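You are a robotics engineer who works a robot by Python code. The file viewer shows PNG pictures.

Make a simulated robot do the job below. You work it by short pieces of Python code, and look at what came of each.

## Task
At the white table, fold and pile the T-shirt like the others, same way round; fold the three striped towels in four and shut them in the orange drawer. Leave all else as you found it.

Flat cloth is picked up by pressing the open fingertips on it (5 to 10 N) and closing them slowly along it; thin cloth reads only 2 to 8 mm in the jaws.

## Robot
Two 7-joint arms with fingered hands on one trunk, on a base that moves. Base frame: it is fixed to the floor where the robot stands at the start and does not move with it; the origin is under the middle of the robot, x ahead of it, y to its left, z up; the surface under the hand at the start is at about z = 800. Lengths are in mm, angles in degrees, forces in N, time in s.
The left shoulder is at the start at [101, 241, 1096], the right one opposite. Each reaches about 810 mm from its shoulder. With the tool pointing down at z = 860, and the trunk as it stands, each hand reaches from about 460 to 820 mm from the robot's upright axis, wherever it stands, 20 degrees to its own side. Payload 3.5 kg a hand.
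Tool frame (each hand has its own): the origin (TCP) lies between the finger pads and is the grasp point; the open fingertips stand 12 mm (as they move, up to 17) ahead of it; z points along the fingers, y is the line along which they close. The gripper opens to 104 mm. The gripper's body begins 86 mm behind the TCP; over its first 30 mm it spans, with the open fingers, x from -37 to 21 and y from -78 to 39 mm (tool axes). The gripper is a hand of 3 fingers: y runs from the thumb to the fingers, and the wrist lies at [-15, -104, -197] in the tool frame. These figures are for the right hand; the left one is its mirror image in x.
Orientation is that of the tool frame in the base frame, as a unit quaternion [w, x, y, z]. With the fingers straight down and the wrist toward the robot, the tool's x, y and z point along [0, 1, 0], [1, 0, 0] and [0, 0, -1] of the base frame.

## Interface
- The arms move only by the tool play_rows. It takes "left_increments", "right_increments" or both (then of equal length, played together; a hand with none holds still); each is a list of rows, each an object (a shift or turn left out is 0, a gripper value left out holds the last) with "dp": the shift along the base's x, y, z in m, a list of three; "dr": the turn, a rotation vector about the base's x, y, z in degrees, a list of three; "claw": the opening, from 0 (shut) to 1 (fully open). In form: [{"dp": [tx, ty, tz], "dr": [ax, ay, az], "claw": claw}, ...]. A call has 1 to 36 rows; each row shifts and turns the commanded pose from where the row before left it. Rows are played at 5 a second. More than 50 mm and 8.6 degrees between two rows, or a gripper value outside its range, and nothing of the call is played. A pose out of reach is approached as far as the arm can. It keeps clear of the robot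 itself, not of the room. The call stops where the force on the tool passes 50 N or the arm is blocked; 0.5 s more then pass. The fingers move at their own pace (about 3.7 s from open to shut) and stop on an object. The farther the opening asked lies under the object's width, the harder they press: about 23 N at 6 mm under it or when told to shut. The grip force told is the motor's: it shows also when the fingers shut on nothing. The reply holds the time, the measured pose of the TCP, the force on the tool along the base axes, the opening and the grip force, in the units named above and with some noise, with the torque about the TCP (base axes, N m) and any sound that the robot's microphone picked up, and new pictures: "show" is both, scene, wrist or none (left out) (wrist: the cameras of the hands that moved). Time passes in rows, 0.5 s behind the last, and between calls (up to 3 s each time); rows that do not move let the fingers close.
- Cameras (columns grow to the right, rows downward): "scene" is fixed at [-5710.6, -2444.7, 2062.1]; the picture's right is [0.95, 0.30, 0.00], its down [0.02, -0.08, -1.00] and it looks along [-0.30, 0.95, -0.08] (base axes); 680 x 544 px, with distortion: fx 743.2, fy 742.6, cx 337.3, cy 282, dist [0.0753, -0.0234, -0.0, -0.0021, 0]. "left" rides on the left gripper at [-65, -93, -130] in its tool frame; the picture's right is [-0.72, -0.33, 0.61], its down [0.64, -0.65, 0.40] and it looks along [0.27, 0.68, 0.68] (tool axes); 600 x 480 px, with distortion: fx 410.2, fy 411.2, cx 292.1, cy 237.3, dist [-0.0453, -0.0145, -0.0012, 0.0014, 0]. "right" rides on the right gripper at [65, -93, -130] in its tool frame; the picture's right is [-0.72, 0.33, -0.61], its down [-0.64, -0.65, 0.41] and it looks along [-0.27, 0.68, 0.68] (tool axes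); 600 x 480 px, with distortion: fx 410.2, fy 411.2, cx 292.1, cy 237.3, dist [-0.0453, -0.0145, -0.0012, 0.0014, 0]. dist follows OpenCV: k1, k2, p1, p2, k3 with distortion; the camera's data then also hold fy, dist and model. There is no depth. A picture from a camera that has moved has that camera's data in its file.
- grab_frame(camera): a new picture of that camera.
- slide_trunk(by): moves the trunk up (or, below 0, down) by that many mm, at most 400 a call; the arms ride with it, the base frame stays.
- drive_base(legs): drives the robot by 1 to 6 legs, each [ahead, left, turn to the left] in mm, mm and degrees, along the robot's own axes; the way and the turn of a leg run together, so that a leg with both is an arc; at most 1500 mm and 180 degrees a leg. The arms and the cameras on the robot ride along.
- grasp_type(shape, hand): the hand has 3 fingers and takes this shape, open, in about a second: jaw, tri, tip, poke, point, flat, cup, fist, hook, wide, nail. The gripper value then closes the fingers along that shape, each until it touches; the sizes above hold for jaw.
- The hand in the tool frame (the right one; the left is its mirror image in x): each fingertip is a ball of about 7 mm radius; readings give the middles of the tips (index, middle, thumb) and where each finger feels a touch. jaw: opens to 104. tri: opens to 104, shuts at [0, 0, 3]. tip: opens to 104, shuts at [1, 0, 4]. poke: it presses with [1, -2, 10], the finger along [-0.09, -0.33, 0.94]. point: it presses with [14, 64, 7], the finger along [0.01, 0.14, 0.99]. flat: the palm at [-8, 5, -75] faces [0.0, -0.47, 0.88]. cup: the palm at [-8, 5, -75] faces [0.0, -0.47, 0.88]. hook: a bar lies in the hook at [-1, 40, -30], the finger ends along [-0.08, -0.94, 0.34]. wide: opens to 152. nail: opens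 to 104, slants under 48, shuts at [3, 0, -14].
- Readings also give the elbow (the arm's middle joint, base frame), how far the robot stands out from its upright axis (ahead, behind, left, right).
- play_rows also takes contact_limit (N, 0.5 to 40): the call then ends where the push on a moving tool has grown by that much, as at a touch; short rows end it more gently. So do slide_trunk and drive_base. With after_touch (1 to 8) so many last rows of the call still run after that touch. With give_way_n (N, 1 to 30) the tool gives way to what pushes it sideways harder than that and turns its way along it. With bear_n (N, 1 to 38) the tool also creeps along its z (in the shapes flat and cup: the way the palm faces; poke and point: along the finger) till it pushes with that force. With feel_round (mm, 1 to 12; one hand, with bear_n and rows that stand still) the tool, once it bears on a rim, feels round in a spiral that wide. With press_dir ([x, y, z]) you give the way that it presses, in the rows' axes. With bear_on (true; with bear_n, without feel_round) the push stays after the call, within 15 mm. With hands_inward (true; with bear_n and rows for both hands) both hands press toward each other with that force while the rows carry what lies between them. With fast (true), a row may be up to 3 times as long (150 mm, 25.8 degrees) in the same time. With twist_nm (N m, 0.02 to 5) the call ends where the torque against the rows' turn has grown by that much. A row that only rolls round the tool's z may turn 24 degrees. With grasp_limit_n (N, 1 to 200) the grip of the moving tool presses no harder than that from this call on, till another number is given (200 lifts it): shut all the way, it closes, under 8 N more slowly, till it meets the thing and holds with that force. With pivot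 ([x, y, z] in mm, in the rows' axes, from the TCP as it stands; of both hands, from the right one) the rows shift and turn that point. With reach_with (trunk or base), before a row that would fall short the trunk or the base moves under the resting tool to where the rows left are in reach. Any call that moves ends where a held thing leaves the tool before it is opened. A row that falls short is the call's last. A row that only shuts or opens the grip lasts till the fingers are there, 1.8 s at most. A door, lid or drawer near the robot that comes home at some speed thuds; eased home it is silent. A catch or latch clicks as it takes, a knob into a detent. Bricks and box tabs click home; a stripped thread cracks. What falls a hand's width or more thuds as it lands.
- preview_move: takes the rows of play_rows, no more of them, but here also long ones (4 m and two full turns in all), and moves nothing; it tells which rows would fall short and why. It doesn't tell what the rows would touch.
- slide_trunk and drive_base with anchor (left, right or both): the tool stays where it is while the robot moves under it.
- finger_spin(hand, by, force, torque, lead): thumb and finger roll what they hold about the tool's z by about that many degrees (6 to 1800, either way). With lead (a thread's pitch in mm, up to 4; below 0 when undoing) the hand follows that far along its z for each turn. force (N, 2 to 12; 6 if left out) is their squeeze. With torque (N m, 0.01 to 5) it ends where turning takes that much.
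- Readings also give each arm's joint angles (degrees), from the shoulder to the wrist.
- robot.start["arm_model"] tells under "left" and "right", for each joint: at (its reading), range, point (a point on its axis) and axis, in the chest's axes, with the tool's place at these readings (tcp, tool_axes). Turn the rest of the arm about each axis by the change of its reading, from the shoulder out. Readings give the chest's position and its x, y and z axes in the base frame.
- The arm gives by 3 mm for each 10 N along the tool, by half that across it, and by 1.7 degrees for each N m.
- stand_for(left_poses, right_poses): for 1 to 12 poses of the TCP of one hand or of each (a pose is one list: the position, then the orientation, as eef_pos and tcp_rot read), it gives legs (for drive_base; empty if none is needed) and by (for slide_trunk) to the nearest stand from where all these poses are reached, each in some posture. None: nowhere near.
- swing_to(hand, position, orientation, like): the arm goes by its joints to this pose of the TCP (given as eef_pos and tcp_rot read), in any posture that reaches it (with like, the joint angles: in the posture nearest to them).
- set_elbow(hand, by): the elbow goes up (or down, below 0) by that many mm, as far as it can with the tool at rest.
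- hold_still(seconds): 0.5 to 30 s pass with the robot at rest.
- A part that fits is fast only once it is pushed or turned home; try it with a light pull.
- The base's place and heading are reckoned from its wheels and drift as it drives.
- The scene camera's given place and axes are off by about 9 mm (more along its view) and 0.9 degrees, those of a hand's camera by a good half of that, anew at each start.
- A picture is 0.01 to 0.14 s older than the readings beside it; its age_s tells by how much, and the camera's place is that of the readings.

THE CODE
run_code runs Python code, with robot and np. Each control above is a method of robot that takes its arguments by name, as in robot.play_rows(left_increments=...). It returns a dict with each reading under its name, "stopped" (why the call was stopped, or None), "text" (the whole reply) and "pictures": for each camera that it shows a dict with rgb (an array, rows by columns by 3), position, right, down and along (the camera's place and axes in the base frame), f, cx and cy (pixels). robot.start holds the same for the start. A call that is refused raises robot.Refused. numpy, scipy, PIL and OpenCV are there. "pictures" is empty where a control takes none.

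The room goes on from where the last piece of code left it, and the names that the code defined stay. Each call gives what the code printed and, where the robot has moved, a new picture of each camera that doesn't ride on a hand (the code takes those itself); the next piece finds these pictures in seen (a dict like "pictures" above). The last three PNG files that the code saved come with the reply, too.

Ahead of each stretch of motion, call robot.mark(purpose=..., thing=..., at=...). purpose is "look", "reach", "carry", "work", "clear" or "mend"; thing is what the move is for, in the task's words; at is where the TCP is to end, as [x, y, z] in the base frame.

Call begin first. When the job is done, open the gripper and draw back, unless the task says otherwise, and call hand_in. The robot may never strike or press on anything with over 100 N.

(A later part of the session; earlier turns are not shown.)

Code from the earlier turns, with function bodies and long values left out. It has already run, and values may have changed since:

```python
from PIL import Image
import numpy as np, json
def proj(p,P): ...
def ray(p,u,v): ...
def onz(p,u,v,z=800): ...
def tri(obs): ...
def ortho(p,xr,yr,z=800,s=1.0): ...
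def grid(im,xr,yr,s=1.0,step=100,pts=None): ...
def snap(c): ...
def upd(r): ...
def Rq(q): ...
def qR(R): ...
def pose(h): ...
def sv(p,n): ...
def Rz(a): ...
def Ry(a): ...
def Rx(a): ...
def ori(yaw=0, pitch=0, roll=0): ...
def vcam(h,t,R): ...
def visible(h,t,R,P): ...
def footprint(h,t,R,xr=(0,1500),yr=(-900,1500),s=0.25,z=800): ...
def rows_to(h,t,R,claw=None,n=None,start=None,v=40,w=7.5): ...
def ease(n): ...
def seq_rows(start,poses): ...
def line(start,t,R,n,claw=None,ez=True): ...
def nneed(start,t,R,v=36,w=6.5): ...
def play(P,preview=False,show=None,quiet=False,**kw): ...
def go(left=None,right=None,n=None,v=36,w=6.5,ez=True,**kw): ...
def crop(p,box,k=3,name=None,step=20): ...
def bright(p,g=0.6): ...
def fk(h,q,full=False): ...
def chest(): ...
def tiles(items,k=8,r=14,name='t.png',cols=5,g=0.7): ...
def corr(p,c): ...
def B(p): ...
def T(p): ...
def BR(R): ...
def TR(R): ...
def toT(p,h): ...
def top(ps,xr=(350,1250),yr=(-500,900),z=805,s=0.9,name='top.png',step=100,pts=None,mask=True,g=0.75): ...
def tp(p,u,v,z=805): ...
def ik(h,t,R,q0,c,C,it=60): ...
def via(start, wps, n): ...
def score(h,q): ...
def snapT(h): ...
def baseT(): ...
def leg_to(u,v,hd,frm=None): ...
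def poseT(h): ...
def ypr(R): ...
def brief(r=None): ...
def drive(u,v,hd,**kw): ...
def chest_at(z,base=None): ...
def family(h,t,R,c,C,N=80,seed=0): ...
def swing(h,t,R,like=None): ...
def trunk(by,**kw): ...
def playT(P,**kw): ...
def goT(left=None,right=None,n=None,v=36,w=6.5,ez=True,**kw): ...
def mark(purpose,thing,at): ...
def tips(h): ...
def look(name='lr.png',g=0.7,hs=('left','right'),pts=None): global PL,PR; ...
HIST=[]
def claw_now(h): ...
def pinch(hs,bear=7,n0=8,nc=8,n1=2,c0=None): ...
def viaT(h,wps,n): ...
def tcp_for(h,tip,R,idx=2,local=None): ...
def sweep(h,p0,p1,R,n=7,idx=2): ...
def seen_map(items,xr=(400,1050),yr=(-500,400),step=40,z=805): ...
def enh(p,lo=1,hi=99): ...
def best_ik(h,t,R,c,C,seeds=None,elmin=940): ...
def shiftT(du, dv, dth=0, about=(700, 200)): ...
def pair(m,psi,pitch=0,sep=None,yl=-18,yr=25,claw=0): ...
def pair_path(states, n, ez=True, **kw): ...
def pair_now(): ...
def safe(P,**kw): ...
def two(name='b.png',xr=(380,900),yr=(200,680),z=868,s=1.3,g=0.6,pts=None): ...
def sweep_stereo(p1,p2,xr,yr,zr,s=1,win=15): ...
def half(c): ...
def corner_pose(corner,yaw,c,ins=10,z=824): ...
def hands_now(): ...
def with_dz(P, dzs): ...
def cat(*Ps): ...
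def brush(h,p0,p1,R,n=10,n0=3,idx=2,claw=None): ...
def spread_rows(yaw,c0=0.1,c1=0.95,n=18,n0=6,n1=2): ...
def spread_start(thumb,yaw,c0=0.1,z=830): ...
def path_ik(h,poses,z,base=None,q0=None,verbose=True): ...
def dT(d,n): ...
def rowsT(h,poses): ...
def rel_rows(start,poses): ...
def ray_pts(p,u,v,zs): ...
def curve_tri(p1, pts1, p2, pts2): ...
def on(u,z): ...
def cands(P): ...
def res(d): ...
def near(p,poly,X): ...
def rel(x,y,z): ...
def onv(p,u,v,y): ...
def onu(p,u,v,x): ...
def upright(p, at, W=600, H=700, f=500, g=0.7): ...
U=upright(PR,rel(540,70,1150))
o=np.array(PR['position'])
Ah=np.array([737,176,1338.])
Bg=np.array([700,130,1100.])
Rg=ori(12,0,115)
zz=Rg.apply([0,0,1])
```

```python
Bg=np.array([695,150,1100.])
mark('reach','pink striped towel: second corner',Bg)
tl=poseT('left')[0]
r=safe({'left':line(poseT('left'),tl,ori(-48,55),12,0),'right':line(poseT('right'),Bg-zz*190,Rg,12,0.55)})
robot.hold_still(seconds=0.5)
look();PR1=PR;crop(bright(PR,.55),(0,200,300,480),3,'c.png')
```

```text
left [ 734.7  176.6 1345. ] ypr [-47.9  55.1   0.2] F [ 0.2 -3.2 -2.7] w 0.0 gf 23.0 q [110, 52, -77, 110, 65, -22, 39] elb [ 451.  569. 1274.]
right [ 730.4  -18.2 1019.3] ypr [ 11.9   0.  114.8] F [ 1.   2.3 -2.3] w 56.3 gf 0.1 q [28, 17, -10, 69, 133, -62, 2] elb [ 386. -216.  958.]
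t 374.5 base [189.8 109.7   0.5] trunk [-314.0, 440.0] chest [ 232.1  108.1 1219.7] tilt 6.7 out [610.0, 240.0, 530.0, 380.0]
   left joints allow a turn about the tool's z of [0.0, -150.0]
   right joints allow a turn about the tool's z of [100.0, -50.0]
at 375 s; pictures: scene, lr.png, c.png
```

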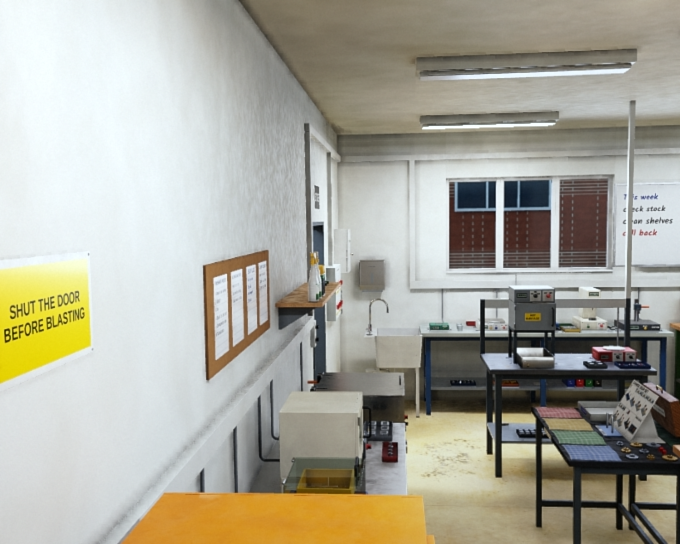

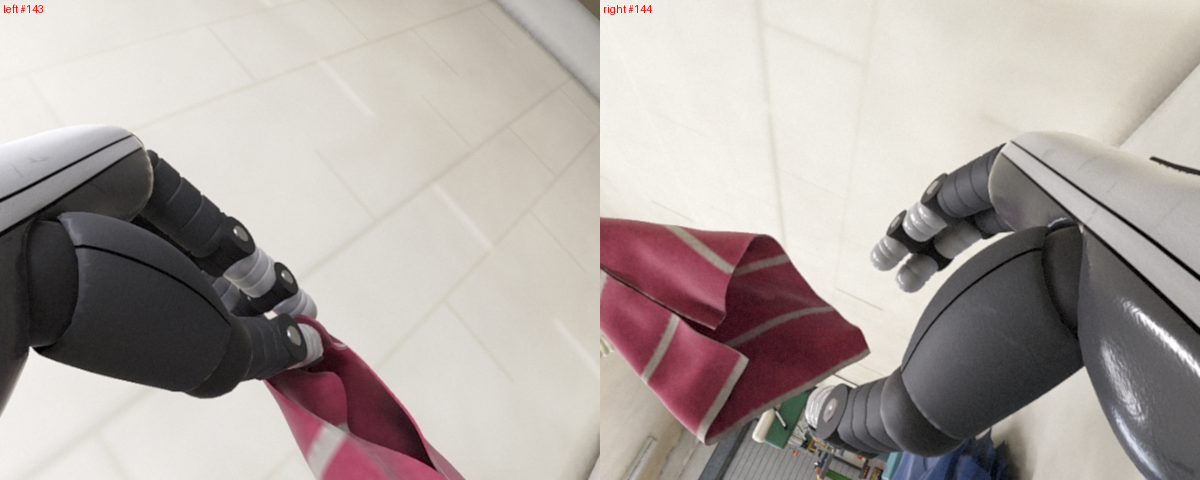

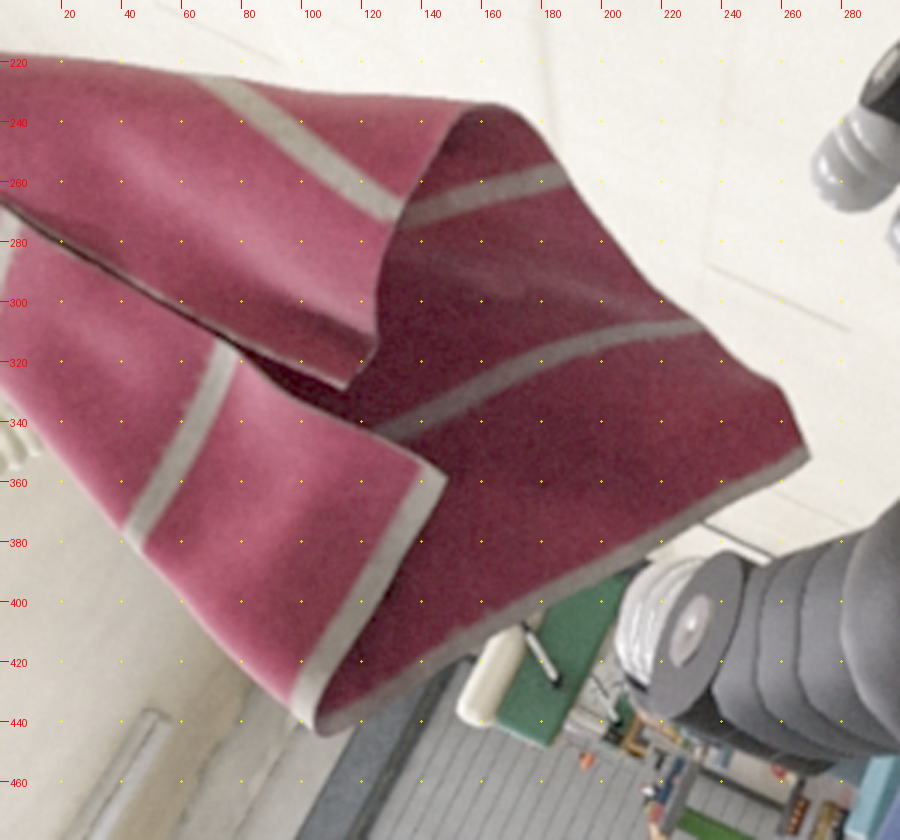

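```python
def rotview(p,c,ang,shift=(0,0,0)):
    q=dict(p);M=Rz(ang)
    q['position']=M.apply(np.array(p['position'])-c)+c+shift
    for k in('right','down','along'):q[k]=M.apply(p[k])
    return q
V0=rotview(HIST[142],np.array([734.6,176.4,0]),-22.7)
for nm,a,b in[('B',(202,268),(148.5,359.5)),('D',(202,236),(114,329)),('C',(241,328),(269,352)),('stripe@AB',(180,209),(76,314)),('stripe@DC',(244,215),(132,272)),('s3',(250,282),(233,308)),('sil',(128,302),(105,444))]:
    print(nm,tri([(V0,*a),(PR1,*b)]))
curve_tri(PR1,[(148,360),(137,382),(126,402),(115,420),(106,436)],V0,[(202,268),(180,276),(160,283),(140,293),(128,302)])
```

```text
B (array([ 722.9,  170.6, 1099.2]), [array([0. , 0.2]), array([-0.2, -0.1])])
D (array([ 729.9,  156.8, 1131.8]), [array([-0.1, -0.7]), array([0.8, 0.6])])
C (array([ 781.1,  206.6, 1012.5]), [array([0.3, 1. ]), array([-1.1, -0.8])])
stripe@AB (array([ 728.9,  168.4, 1170. ]), [array([-0. , -0.5]), array([0.5, 0.4])])
stripe@DC (array([ 767. ,  120. , 1133.6]), [array([-0. ,  0.2]), array([-0.2, -0.1])])
s3 (array([ 793.9,  172.9, 1059.3]), [array([0.4, 1.5]), array([-1.7, -1.3])])
sil (array([ 652.8,  215.3, 1101.4]), [array([-0.5, -2.9]), array([2.9, 2.2])])
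(148, 360) [ 723.  174. 1100.] 0.2
(137, 382) [ 705.  188. 1102.] 0.1
(126, 402) [ 688.  198. 1103.] 0.2
(115, 420) [ 673.  192. 1102.] 0.3
(106, 436) [ 660.  188. 1101.] 0.2
at 375 s; pictures: none, as the robot has not moved
```

```python
tg=np.array([715,191,1114.])
mark('reach','pink striped towel: second corner',tg)
r=safe({'left':line(poseT('left'),tl,ori(-75,55),12,0),'right':line(poseT('right'),tg-zz*95+[-5,0,0],Rg,12,0.38)})
look(pts=[[722,178,1099],tg]);PR2=PR;crop(bright(PR,.55),(40,200,340,480),3,'c.png')
```

```text
left [ 734.3  176.2 1343.5] ypr [-74.9  55.   -0.5] F [ 1.1 -3.3 -2.3] w 0.0 gf 23.0 q [93, 40, -54, 84, 136, -45, -42] elb [ 497.  526. 1220.]
right [ 727.7  106.6 1074.5] ypr [ 11.9   0.1 114.8] F [ 1.2  2.4 -2.9] w 38.6 gf 0.2 q [30, 9, -21, 82, 124, -42, 10] elb [ 396. -170.  953.]
t 378.3 base [189.8 109.7   0.5] trunk [-314.0, 440.0] chest [ 232.   108.2 1220. ] tilt 6.7 out [600.0, 240.0, 490.0, 340.0]
   left joints allow a turn about the tool's z of [70.0, -30.0]
   right joints allow a turn about the tool's z of [120.0, -60.0]
at 379 s; pictures: scene, lr.png, c.png
```

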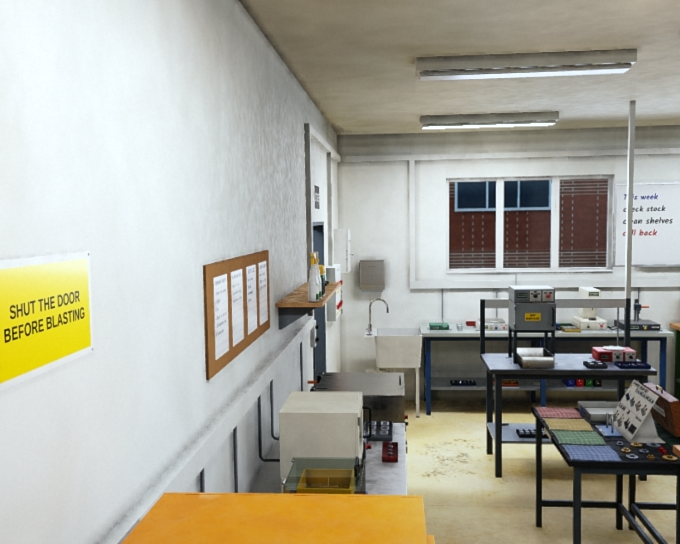

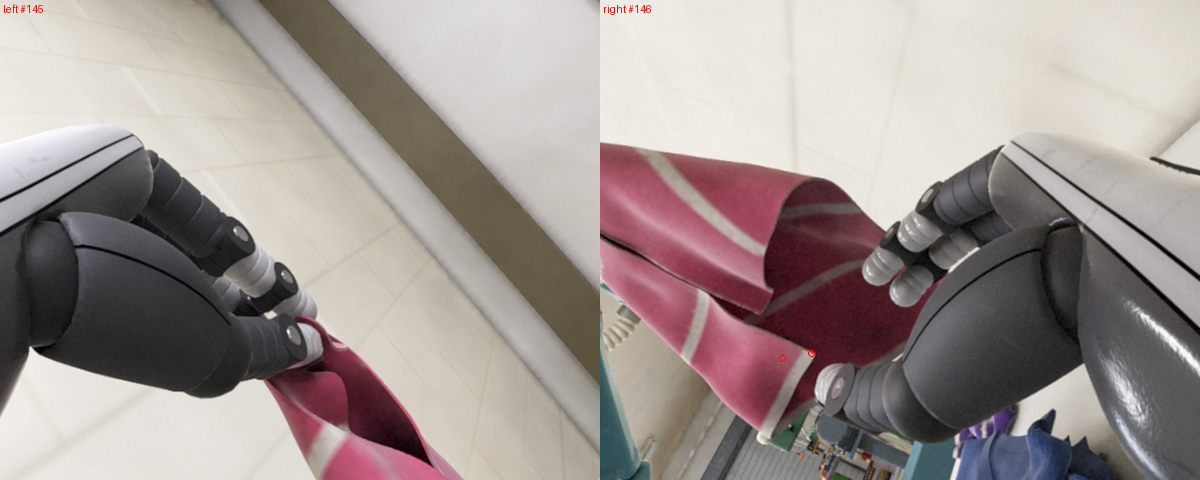

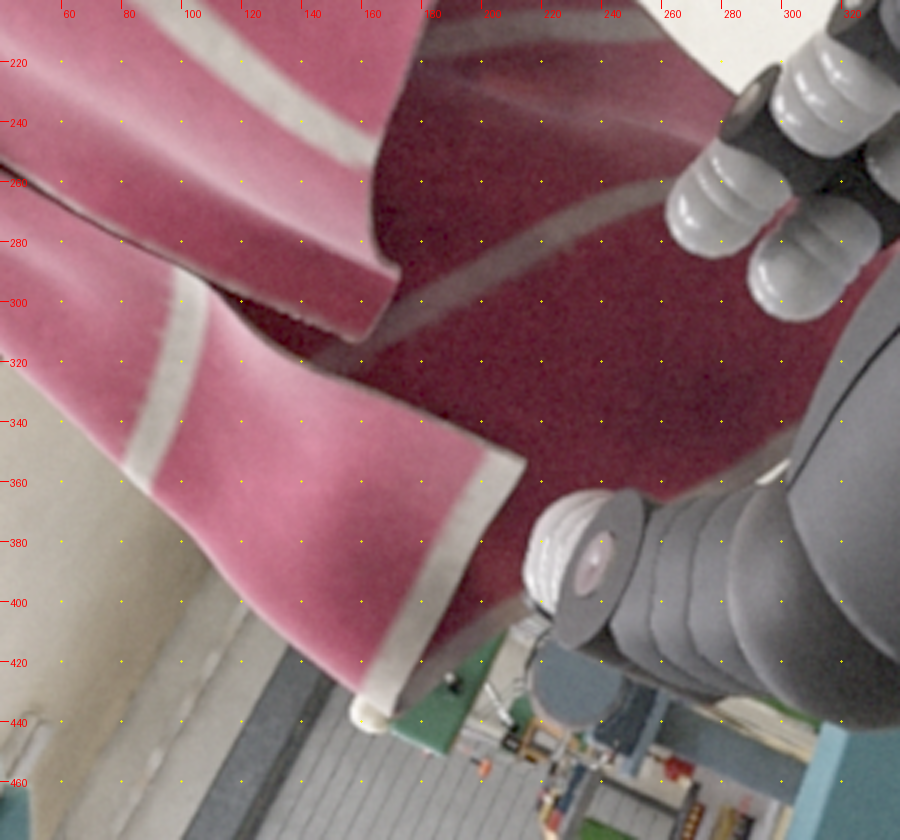

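```python
r=safe({'right':line(poseT('right'),tg+[0,0,-2],Rg,8,0.38)})
look(pts=[[722,178,1098]]);crop(bright(PR,.55),(100,180,400,480),3,'c.png')
```

```text
left [ 734.3  176.3 1343.6] ypr [-74.9  55.   -0.5] F [ 1.1 -2.9 -2.1] w 0.0 gf 23.3 q [93, 40, -54, 84, 136, -45, -41] elb [ 497.  526. 1220.]
right [ 715.7  190.5 1111.5] ypr [ 12.4   0.  115.3] F [ 0.8  1.7 -2.8] w 38.6 gf 0.0 q [34, 4, -30, 85, 118, -30, 15] elb [ 412. -135.  959.]
t 380.8 base [189.8 109.7   0.5] trunk [-314.0, 440.0] chest [ 232.2  108.3 1219.6] tilt 6.7 out [590.0, 240.0, 490.0, 310.0]
   right joints allow a turn about the tool's z of [120.0, -20.0]
at 382 s; pictures: scene, lr.png, c.png
```

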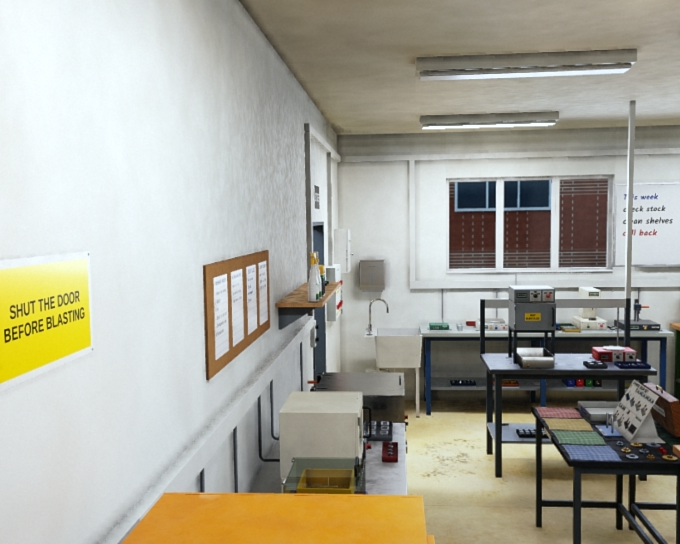

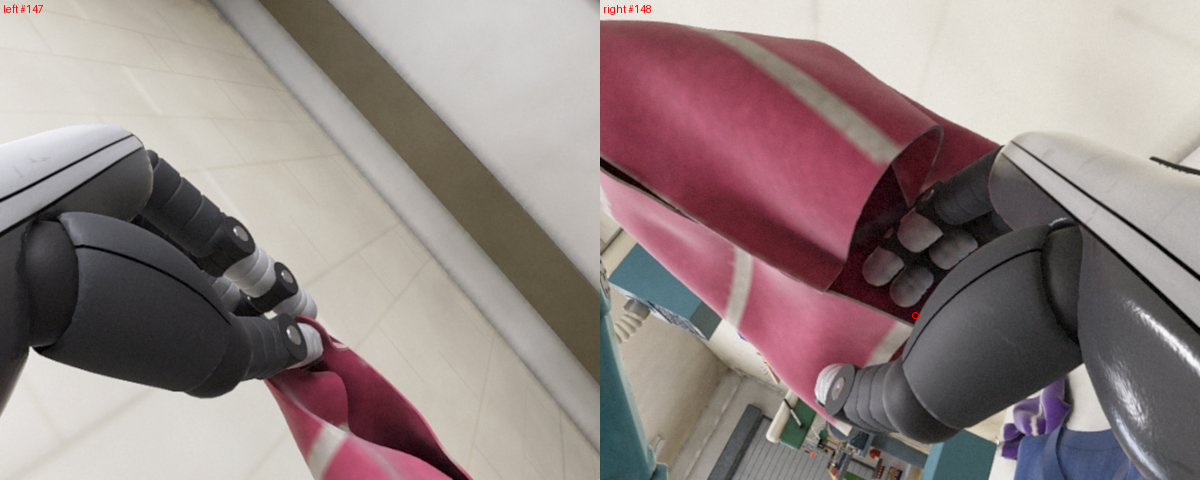

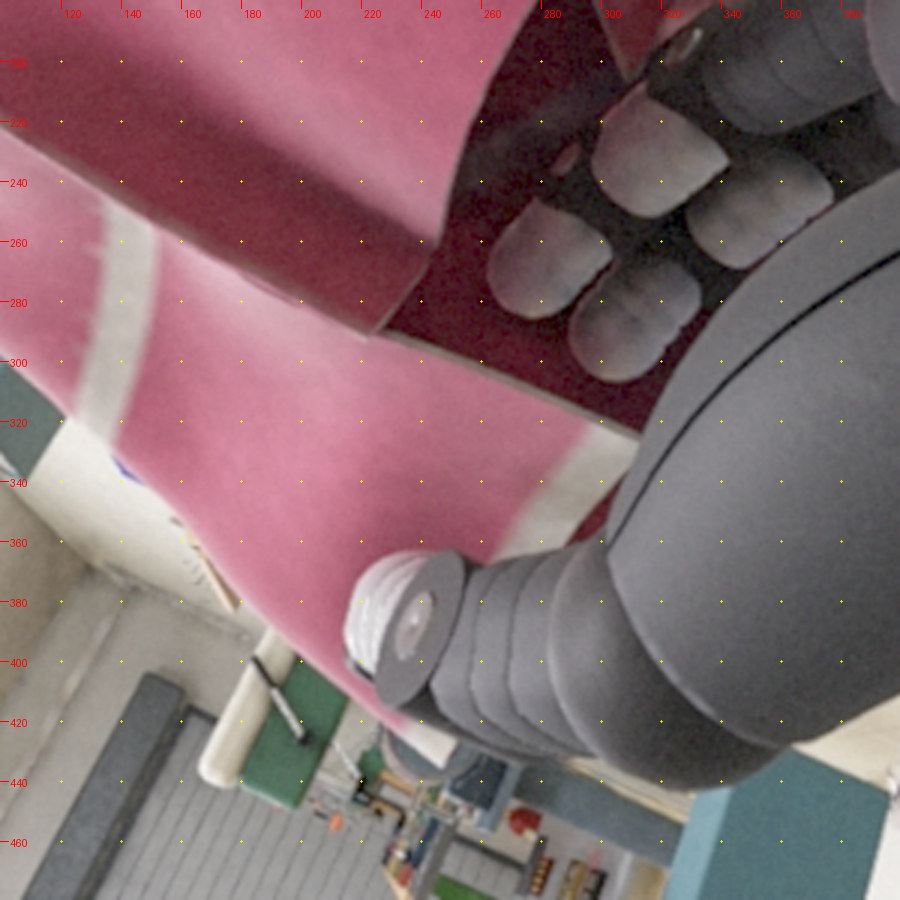

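```python
t=poseT('right')[0]
r=playT({'right':line(poseT('right'),t+zz*4+[-2,0,0],Rg,4,0.0,False)+[(t+zz*4+[-2,0,0],Rg,0.0)]*4})
look();crop(bright(PR,.55),(100,180,400,480),3,'c.png')
```

```text
left [ 734.3  176.3 1343.6] ypr [-74.9  55.   -0.5] F [ 0.7 -3.2 -2. ] w 0.0 gf 23.2 q [93, 40, -54, 84, 136, -45, -41] elb [ 497.  526. 1220.]
right [ 712.4  193.8 1113.1] ypr [ 11.8   0.1 115.3] F [ 1.2  1.9 -2.2] w 0.0 gf 16.8 q [33, 4, -31, 86, 117, -28, 15] elb [ 410. -135.  958.]
t 384.9 base [189.8 109.7   0.5] trunk [-314.0, 440.0] chest [ 232.1  108.2 1219.6] tilt 6.7 out [580.0, 240.0, 490.0, 310.0]
   left_mean force [1.61, -2.84, -2.03]
   right_mean force [0.53, 2.28, -2.2]
   right joints allow a turn about the tool's z of [130.0, -20.0]
at 386 s; pictures: scene, lr.png, c.png
```

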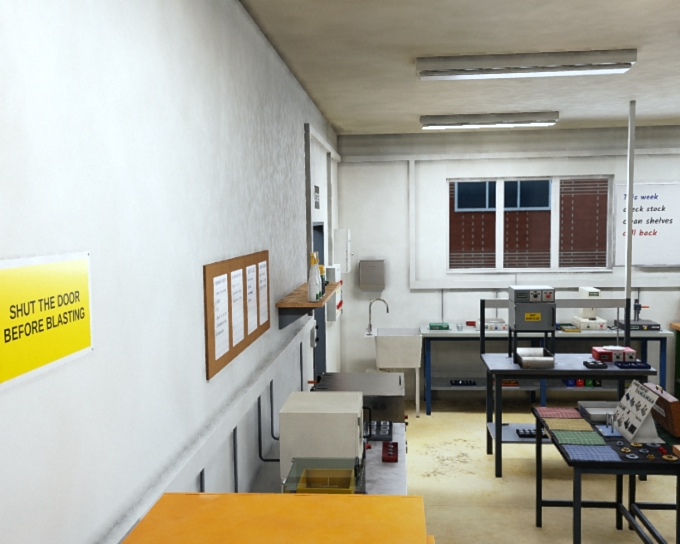

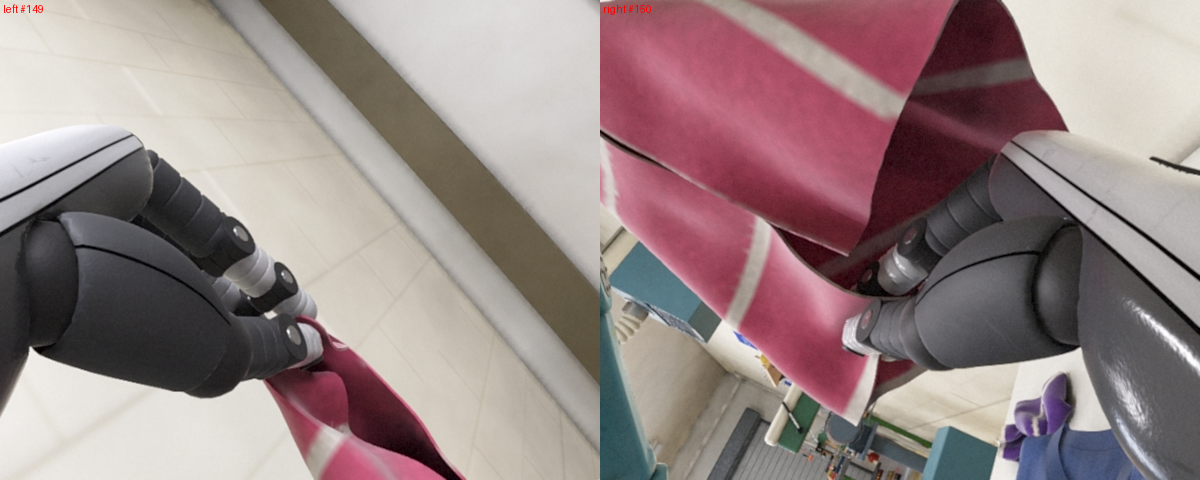

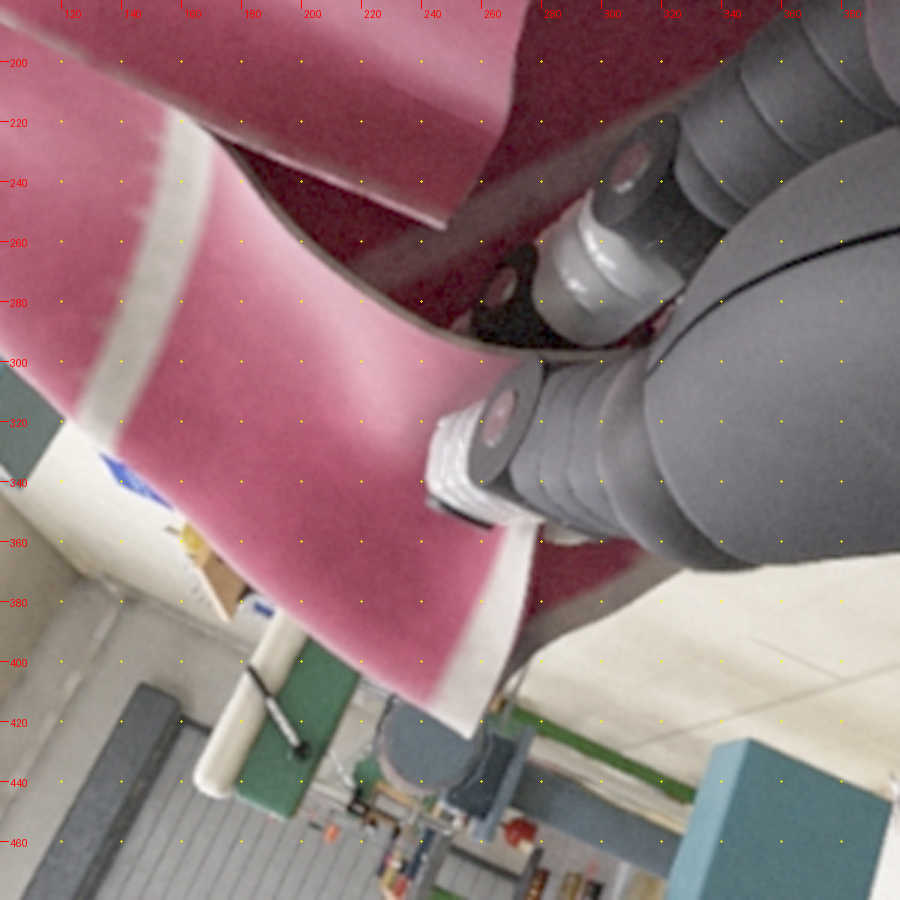

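```python
from scipy.interpolate import CubicSpline
(tl,Rl),(tr,Rr)=poseT('left'),poseT('right');print(np.linalg.norm(tl-tr))
K=np.array([[*tl,*ypr(Rl),*tr,*ypr(Rr)],
 [738,185,1330,-52,50,0, 722,78,1135,12,0,87],
 [745,200,1240,-8,34,0, 740,8,1128,10,6,55],
 [750,208,1120,35,14,0, 750,-16,1120,8,10,25]],float)
def both(K,n,cl=0,cr=0,ez=True,d=None):
    K=np.array(K,float)
    if d is None:d=np.r_[0,np.cumsum([max(np.linalg.norm(a[:3]),np.linalg.norm(a[6:9]),5*np.linalg.norm(a[3:6]),5*np.linalg.norm(a[9:12]))+1e-3 for a in np.diff(K,axis=0)])]
    cs=CubicSpline(d,K,bc_type='natural');A=cs((ease(n) if ez else np.linspace(0,1,n+1))[1:]*d[-1])
    return {'left':[(a[:3],ori(*a[3:6]),cl) for a in A],'right':[(a[6:9],ori(*a[9:12]),cr) for a in A]}
def now12():
    (tl,Rl),(tr,Rr)=poseT('left'),poseT('right');return np.array([*tl,*ypr(Rl),*tr,*ypr(Rr)])
P=both(K,30);print([int(np.linalg.norm(a[0]-b[0])) for a,b in zip(P['left'],P['right'])])
r=playT(P,preview=True)
path_ik('left',[(q[0],q[1]) for q in P['left'][::3]+[P['left'][-1]]],1219);path_ik('right',[(q[0],q[1]) for q in P['right'][::6]+[P['right'][-1]]],1219)
```

```text
232.18893169141376
[228, 225, 222, 220, 219, 219, 220, 222, 224, 226, 227, 228, 228, 227, 226, 225, 223, 221, 220, 219, 218, 217, 217, 217, 218, 219, 220, 221, 222, 224]
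every row is in reach
left fingertips at the last pose, as now bent (base frame): [[702.0, 357.0, 1116.0], [685.0, 367.0, 1116.0], [689.0, 351.0, 1114.0]]
right fingertips at the last pose, as now bent (base frame): [[745.0, 148.0, 1119.0], [748.0, 129.0, 1112.0], [740.0, 139.0, 1116.0]]
[ 735.  177. 1343.] [-73.  55.  -0.] err 0 [ 94.  41. -55.  86. 134. -42. -39.] [ 495.  533. 1222.]
[ 736.  180. 1341.] [-66.  53.  -0.] err 0 [ 98.  46. -61.  94. 126. -34. -28.] [ 480.  550. 1236.]
[ 737.  183. 1335.] [-57.  51.  -0.] err 0 [110.  51. -76. 102. 110. -23.  -6.] [ 457.  568. 1271.]
[ 739.  188. 1320.] [-45.  48.   0.] err 0 [124.  52. -93. 110.  69. -22.  42.] [ 437.  572. 1311.]
[ 741.  193. 1295.] [-31.  43.   0.] err 0 [122.  49. -90. 117.  49. -43.  65.] [ 449.  561. 1311.]
[ 744.  198. 1261.] [-16.  37.   0.] err 0 [122.  42. -91. 120.  44. -64.  77.] [ 470.  534. 1321.]
[ 746.  202. 1224.] [-2. 31. -0.] err 0 [122.  34. -94. 118.  45. -81.  87.] [ 493.  496. 1329.]
[ 747.  204. 1189.] [11. 26. -0.] err 0 [120.  26. -95. 112.  49. -93.  95.] [ 513.  460. 1327.]
[ 749.  206. 1158.] [22. 20. -0.] err 0 [ 117.   20.  -96.  106.   53. -100.  101.] [ 527.  431. 1317.]
[ 750.  207. 1133.] [30. 16. -0.] err 0 [ 114.   17.  -96.   99.   56. -104.  106.] [ 536.  412. 1304.]
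[ 750.  208. 1120.] [35. 14.  0.] err 0 [ 113.   15.  -96.   96.   58. -106.  109.] [ 540.  403. 1297.]
[ 713.  183. 1115.] [ 12.   0. 113.] err 0 [ 34.   8. -33.  90. 115. -26.  20.] [ 417. -157.  961.]
[ 720.   97. 1132.] [12. -0. 92.] err 0 [ 48.  34. -41. 100. 106. -28.  42.] [ 446. -283. 1036.]
[ 731.   29. 1136.] [11.  2. 70.] err 0 [ 60.  47. -45. 102. 100. -39.  45.] [ 447. -335. 1101.]
[ 742.    4. 1126.] [10.  7. 51.] err 0 [ 69.  51. -51. 105.  86. -46.  50.] [ 451. -348. 1137.]
[ 748.   -9. 1122.] [ 9.  9. 35.] err 0 [ 77.  50. -57. 109.  71. -55.  56.] [ 462. -346. 1162.]
[ 750.  -16. 1120.] [ 8. 10. 25.] err 0 [ 82.  49. -60. 110.  64. -63.  59.] [ 472. -339. 1174.]
at 388 s; pictures: scene
```

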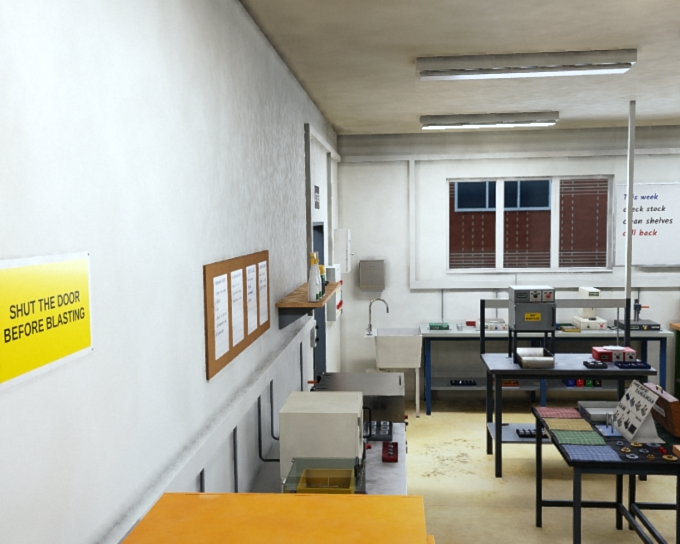

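```python
mark('work','pink striped towel: spread it',[750,208,1120])
r=safe(P);look()
```

```text
left [ 749.9  208.6 1119.7] ypr [34.8 13.9  0.1] F [-0.3 -1.2  0. ] w 0.0 gf 23.0 q [115, 15, -99, 96, 60, -104, 109] elb [ 535.  402. 1306.]
right [ 750.2  -15.6 1119.7] ypr [ 7.8 10.  24.9] F [-0.   1.7 -0.3] w 0.0 gf 22.8 q [80, 47, -57, 110, 63, -65, 58] elb [ 473. -334. 1166.]
t 395.4 base [189.8 109.7   0.5] trunk [-314.0, 440.0] chest [ 232.3  108.3 1219.2] tilt 6.7 out [600.0, 240.0, 350.0, 520.0]
   left joints allow a turn about the tool's z of [180.0, -90.0]
   right joints allow a turn about the tool's z of [160.0, -130.0]
at 395 s; pictures: scene, lr.png
```

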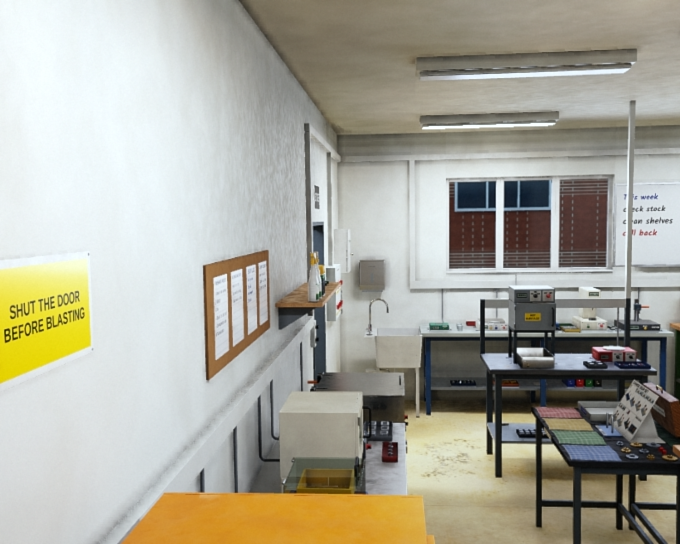

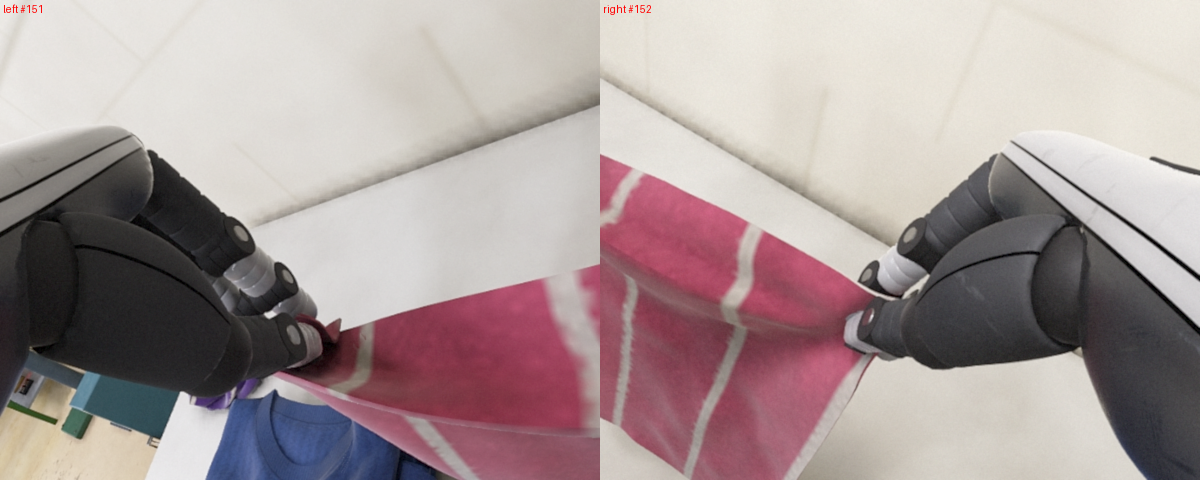

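```python
crop(bright(PL,.55),(220,240,600,480),3,'a.png');crop(bright(PR,.55),(0,140,320,480),3,'c.png')
print(tri([(PL,562,275),(PR,32,170)]))
print(PL['position'],PR['position'])
for uv in[(0,420),(45,452),(85,478),(190,478),(30,275),(22,420),(135,320),(155,225)]:print(uv,onu(PR,*uv,755).round())
```

```text
(array([ 746.3,  110.2, 1129.7]), [array([-0.3,  5.7]), array([ 2.5, -1.7])])
[ 691.6   88.1 1219.3] [ 638.3  -29.8 1250.2]
(0, 420) [755. 222. 726.]
(45, 452) [755. 152. 737.]
(85, 478) [755.  96. 751.]
(190, 478) [755.  -7. 920.]
(30, 275) [ 755.  134. 1036.]
(22, 420) [755. 179. 781.]
(135, 320) [ 755.   54. 1059.]
(155, 225) [ 755.   50. 1130.]
at 395 s; pictures: a.png, c.png
```

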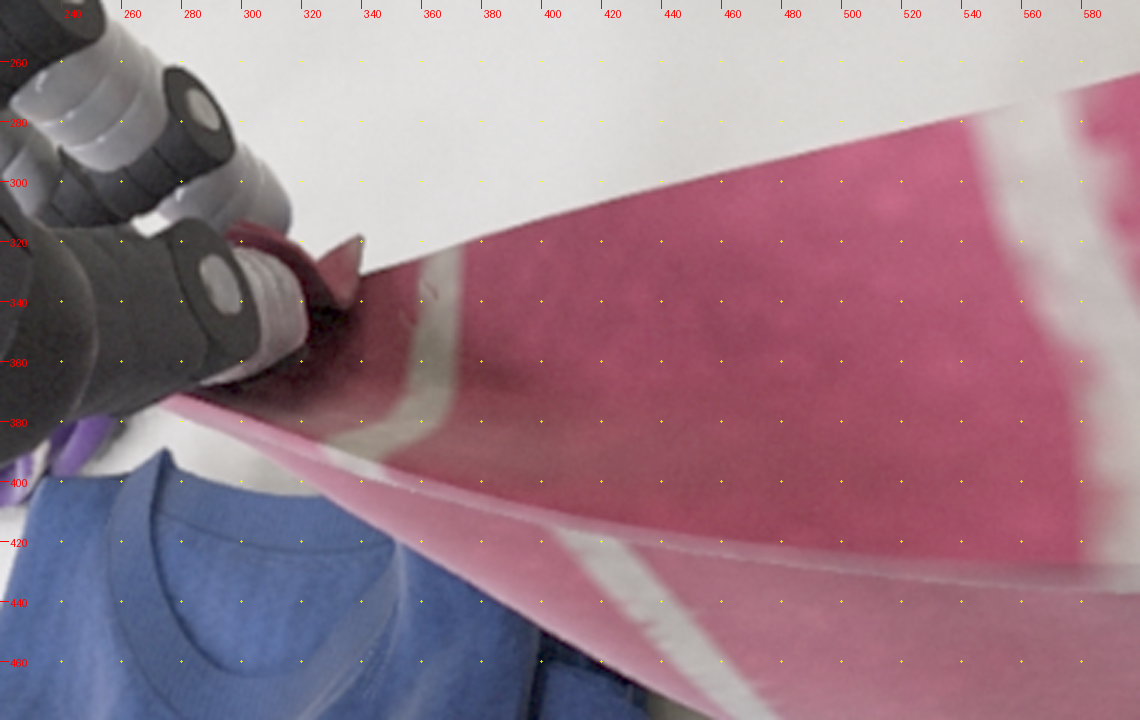

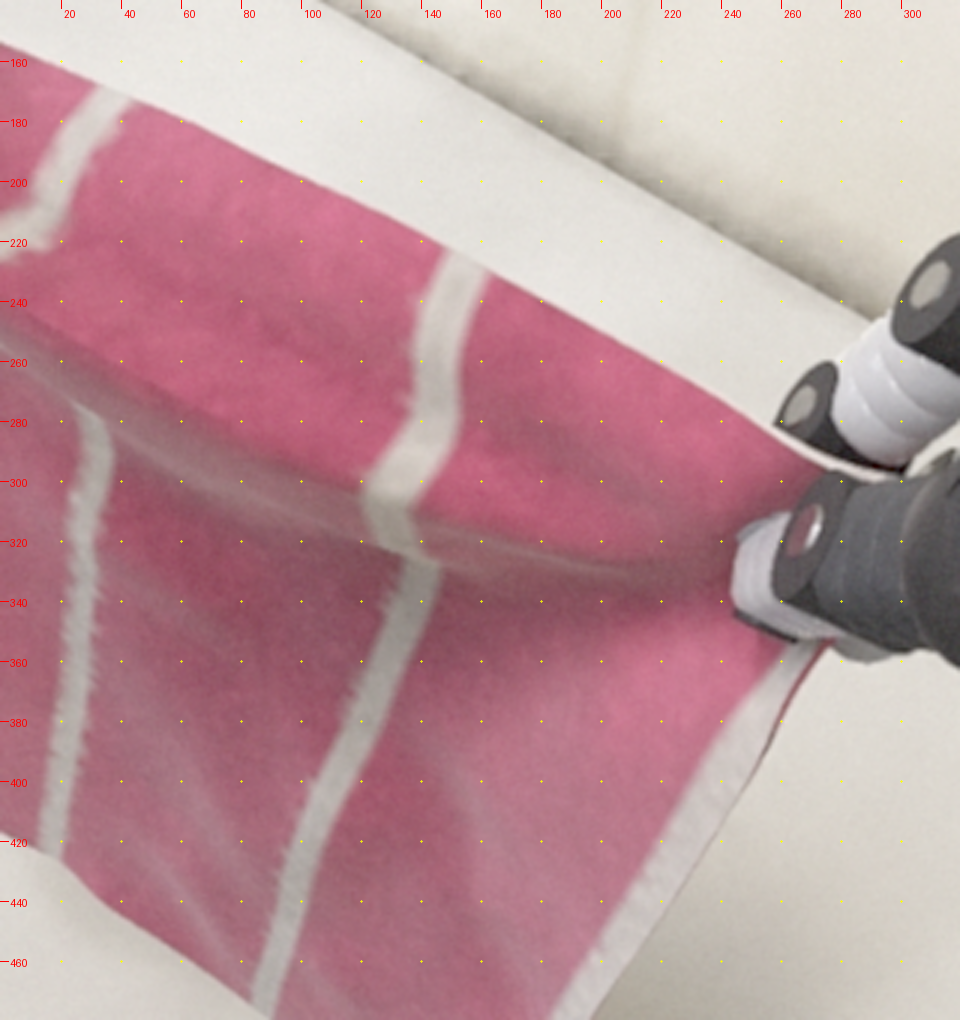

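```python
for cz in(1219,1280,1320):
    print(cz)
    path_ik('right',[(rel(540,-100,1200),ori(5,12,25)),(rel(500,-70,1270),ori(0,15,25)),(rel(500,-70,1270),ori(-30,15,25)),(rel(500,-70,1270),ori(40,15,25))],cz)
    path_ik('left',[(rel(520,130,1200),ori(10,20,-20)),(rel(450,230,1100),ori(-5,25,-60)),(rel(420,250,1000),ori(-10,25,-85)),(rel(510,100,980),ori(-12,0,-110)),(rel(490,-30,1025),ori(-12,0,-110))],cz)
```

```text
1219
[ 731.   14. 1200.] [ 5. 12. 25.] err 0 [ 90.  42. -55. 113.  63. -77.  67.] [ 499. -312. 1204.]
[ 690.   44. 1270.] [-0. 15. 25.] err 0 [101.  35. -54. 116.  63. -90.  80.] [ 516. -283. 1252.]
[ 690.   44. 1270.] [-30.  15.  25.] err 0 [ 113.   24.  -68.  115.   56. -112.  111.] [ 528. -228. 1308.]
[ 690.   44. 1270.] [40. 15. 25.] err 0 [ 98.  39. -54.  96. 100. -70.  26.] [ 505. -302. 1241.]
[ 709.  244. 1200.] [ 10.  20. -20.] err 0 [119.  49. -90. 127.  55. -75.  97.] [ 453.  562. 1300.]
[ 638.  343. 1100.] [ -5.  25. -60.] err 0 [ 84.  89. -94. 121.  16.  18. 114.] [ 281.  652. 1207.]
[ 608.  363. 1000.] [-10.  25. -85.] err 0 [  68.   72. -106.   90.   34.   65.   99.] [ 353.  629. 1152.]
[699. 214. 980.] [ -12.   -0. -110.] err 0 [  66.   41. -106.   73.   49.   60.  122.] [ 459.  528. 1083.]
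[ 680.   84. 1025.] [ -12.   -0. -110.] err 0 [ 64.  32. -97.  87.  60.  40. 104.] [ 477.  490. 1069.]
1280
[ 731.   14. 1200.] [ 5. 12. 25.] err 0 [ 81.  44. -58. 114.  57. -70.  68.] [ 478. -319. 1235.]
[ 690.   44. 1270.] [-0. 15. 25.] err 0 [ 90.  38. -57. 121.  55. -85.  81.] [ 500. -294. 1274.]
[ 690.   44. 1270.] [-30.  15.  25.] err 0 [ 100.   25.  -68.  120.   46. -112.  111.] [ 528. -231. 1316.]
[ 690.   44. 1270.] [40. 15. 25.] err 0 [ 90.  42. -58. 100.  98. -62.  23.] [ 486. -314. 1275.]
[ 709.  244. 1200.] [ 10.  20. -20.] err 0 [112.  49. -97. 128.  43. -71. 103.] [ 449.  562. 1339.]
[ 638.  343. 1100.] [ -5.  25. -60.] err 0 [ 76.  83. -99. 114.  33.  23.  91.] [ 298.  647. 1253.]
[ 608.  363. 1000.] [-10.  25. -85.] err 0 [  60.   61. -107.   74.   36.   73.   96.] [ 372.  603. 1174.]
[699. 214. 980.] [ -12.   -0. -110.] err 0 [  58.   29. -107.   50.   48.   70.  127.] [ 456.  476. 1105.]
[ 680.   84. 1025.] [ -12.   -0. -110.] err 0 [  59.   25. -101.   70.   55.   50.  110.] [ 469.  455. 1108.]
1320
[ 731.   14. 1200.] [ 5. 12. 25.] err 0 [ 75.  44. -61. 113.  52. -65.  68.] [ 464. -321. 1256.]
[ 690.   44. 1270.] [-0. 15. 25.] err 0 [ 83.  39. -59. 123.  50. -81.  81.] [ 487. -299. 1289.]
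[ 690.   44. 1270.] [-30.  15.  25.] err 0 [  90.   25.  -68.  121.   37. -112.  109.] [ 523. -230. 1312.]
[ 690.   44. 1270.] [40. 15. 25.] err 0 [ 85.  44. -60. 101.  96. -58.  20.] [ 474. -318. 1296.]
[ 709.  244. 1200.] [ 10.  20. -20.] err 0 [ 107.   49. -102.  127.   35.  -68.  107.] [ 447.  560. 1365.]
[ 638.  343. 1100.] [ -5.  25. -60.] err 0 [ 37.  77. -62. 108.  21.  24.  97.] [ 292.  640. 1250.]
[ 608.  363. 1000.] [-10.  25. -85.] err 0 [ 34.  53. -70.  61.  14.  73. 107.] [ 344.  576. 1149.]
[699. 214. 980.] [ -12.   -0. -110.] err 1 [ 46.  11. -78.  11.  18.  84. 142.] [ 441.  382. 1101.]
[ 680.   84. 1025.] [ -12.   -0. -110.] err 0 [ 42.  18. -75.  56.  20.  49. 129.] [ 423.  419. 1093.]
at 395 s; pictures: none, as the robot has not moved
```

```python
mark('mend','pink striped towel: grip its wound corner anew',[690,20,1055])
K=[now12(),[730,190,1150,20,16,-15, 720,-18,1220,8,12,22],[700,140,1150,5,18,-35, 690,-16,1300,8,14,15]]
P=both(K,14);print([int(np.linalg.norm(a[0]-b[0])) for a,b in zip(P['left'],P['right'])])
r=safe(P)
a=poseT('left')
P=line(a,a[0]+[0,4,2],a[1],4,0.3,False)
P+=via(P[-1],[([690,195,1160],ori(0,20,-48),0.4),([640,250,1070],ori(-10,22,-85),0.4)],14)
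r=safe({'left':P})
look()
```

```text
[223, 222, 221, 221, 220, 220, 219, 217, 216, 215, 215, 215, 215, 216]
left [ 699.8  139.8 1151.2] ypr [  5.4  18.1 -35. ] F [ 1.2 -4.3  1.1] w 0.0 gf 23.3 q [106, 41, -90, 127, 38, -64, 113] elb [ 493.  526. 1257.]
right [ 690.1  -16.4 1299.3] ypr [ 8.1 14.  15. ] F [ 0.2  2.1 -3. ] w 0.0 gf 22.9 q [106, 40, -52, 109, 73, -92, 60] elb [ 493. -308. 1275.]
t 398.7 base [189.8 109.7   0.5] trunk [-314.0, 440.0] chest [ 232.   108.1 1220.4] tilt 6.7 out [540.0, 240.0, 480.0, 490.0]
   left joints allow a turn about the tool's z of [360.0, -90.0]
   right joints allow a turn about the tool's z of [130.0, -130.0]
left [ 640.2  251.3 1068.3] ypr [-10.4  22.2 -85. ] F [ 1.1 -2.9 -2.5] w 41.2 gf 0.1 q [70, 67, -94, 106, 37, 39, 101] elb [ 378.  615. 1152.]
right [ 690.1  -16.  1300.3] ypr [ 8.2 14.  15.1] F [-0.6  0.  -0.8] w 0.0 gf 23.2 q [106, 40, -52, 109, 74, -92, 60] elb [ 493. -307. 1276.]
t 403.7 base [189.8 109.7   0.5] trunk [-314.0, 440.0] chest [ 232.2  108.2 1219.6] tilt 6.7 out [540.0, 240.0, 570.0, 490.0]
   left joints allow a turn about the tool's z of [130.0, -50.0]
at 405 s; pictures: scene, lr.png
```

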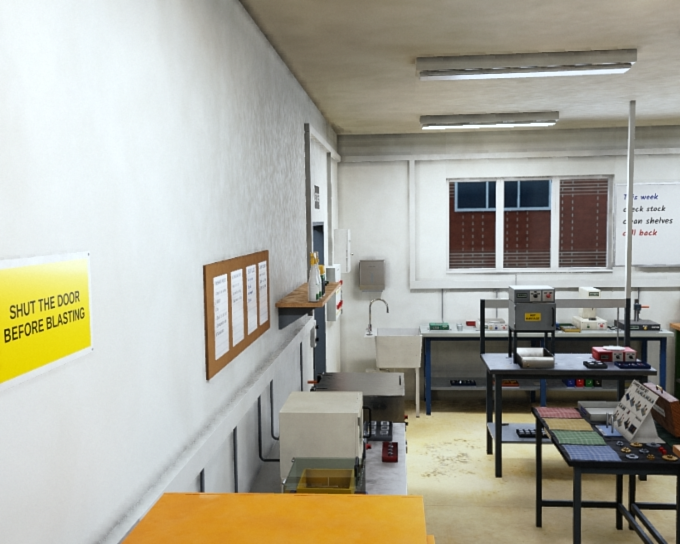

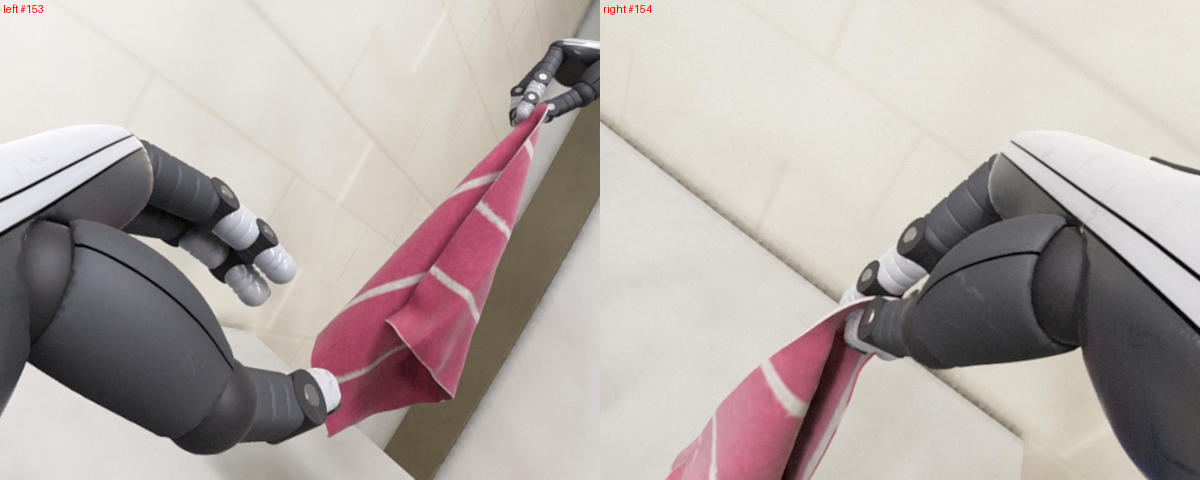

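```python
PL1=PL
U=upright(PL,[690,0,1100],W=600,H=800,f=700);Image.fromarray(U['rgb']).save('c.png');crop(bright(PL,.6),(290,200,520,450),4,'a.png');crop(bright(PR,.6),(40,280,300,480),4,'d.png')
o=np.array(PL['position']);Ah=poseT('right')[0];print(o)
for nm,uv in[('A',(386,321)),('s1',(432,266)),('sil',(453,400)),('low',(329,437))]:
    d=ray(PL,*uv);print(nm,[((o+d*t).round().tolist(),int(np.linalg.norm(o+d*t-Ah))) for t in(320,360,400,440)])
```

```text
[ 552.2  388.4 1105.1]
A [([670.0, 93.0, 1071.0], 254), ([685.0, 56.0, 1067.0], 244), ([699.0, 19.0, 1063.0], 240), ([714.0, -18.0, 1059.0], 242)]
s1 [([662.0, 89.0, 1124.0], 207), ([676.0, 51.0, 1126.0], 187), ([690.0, 14.0, 1128.0], 174), ([704.0, -24.0, 1131.0], 170)]
sil [([605.0, 78.0, 1049.0], 280), ([612.0, 39.0, 1043.0], 274), ([619.0, 0.0, 1036.0], 274), ([625.0, -39.0, 1029.0], 280)]
low [([655.0, 111.0, 982.0], 344), ([668.0, 77.0, 967.0], 346), ([681.0, 42.0, 952.0], 353), ([693.0, 7.0, 936.0], 364)]
at 405 s; pictures: c.png, a.png, d.png
```

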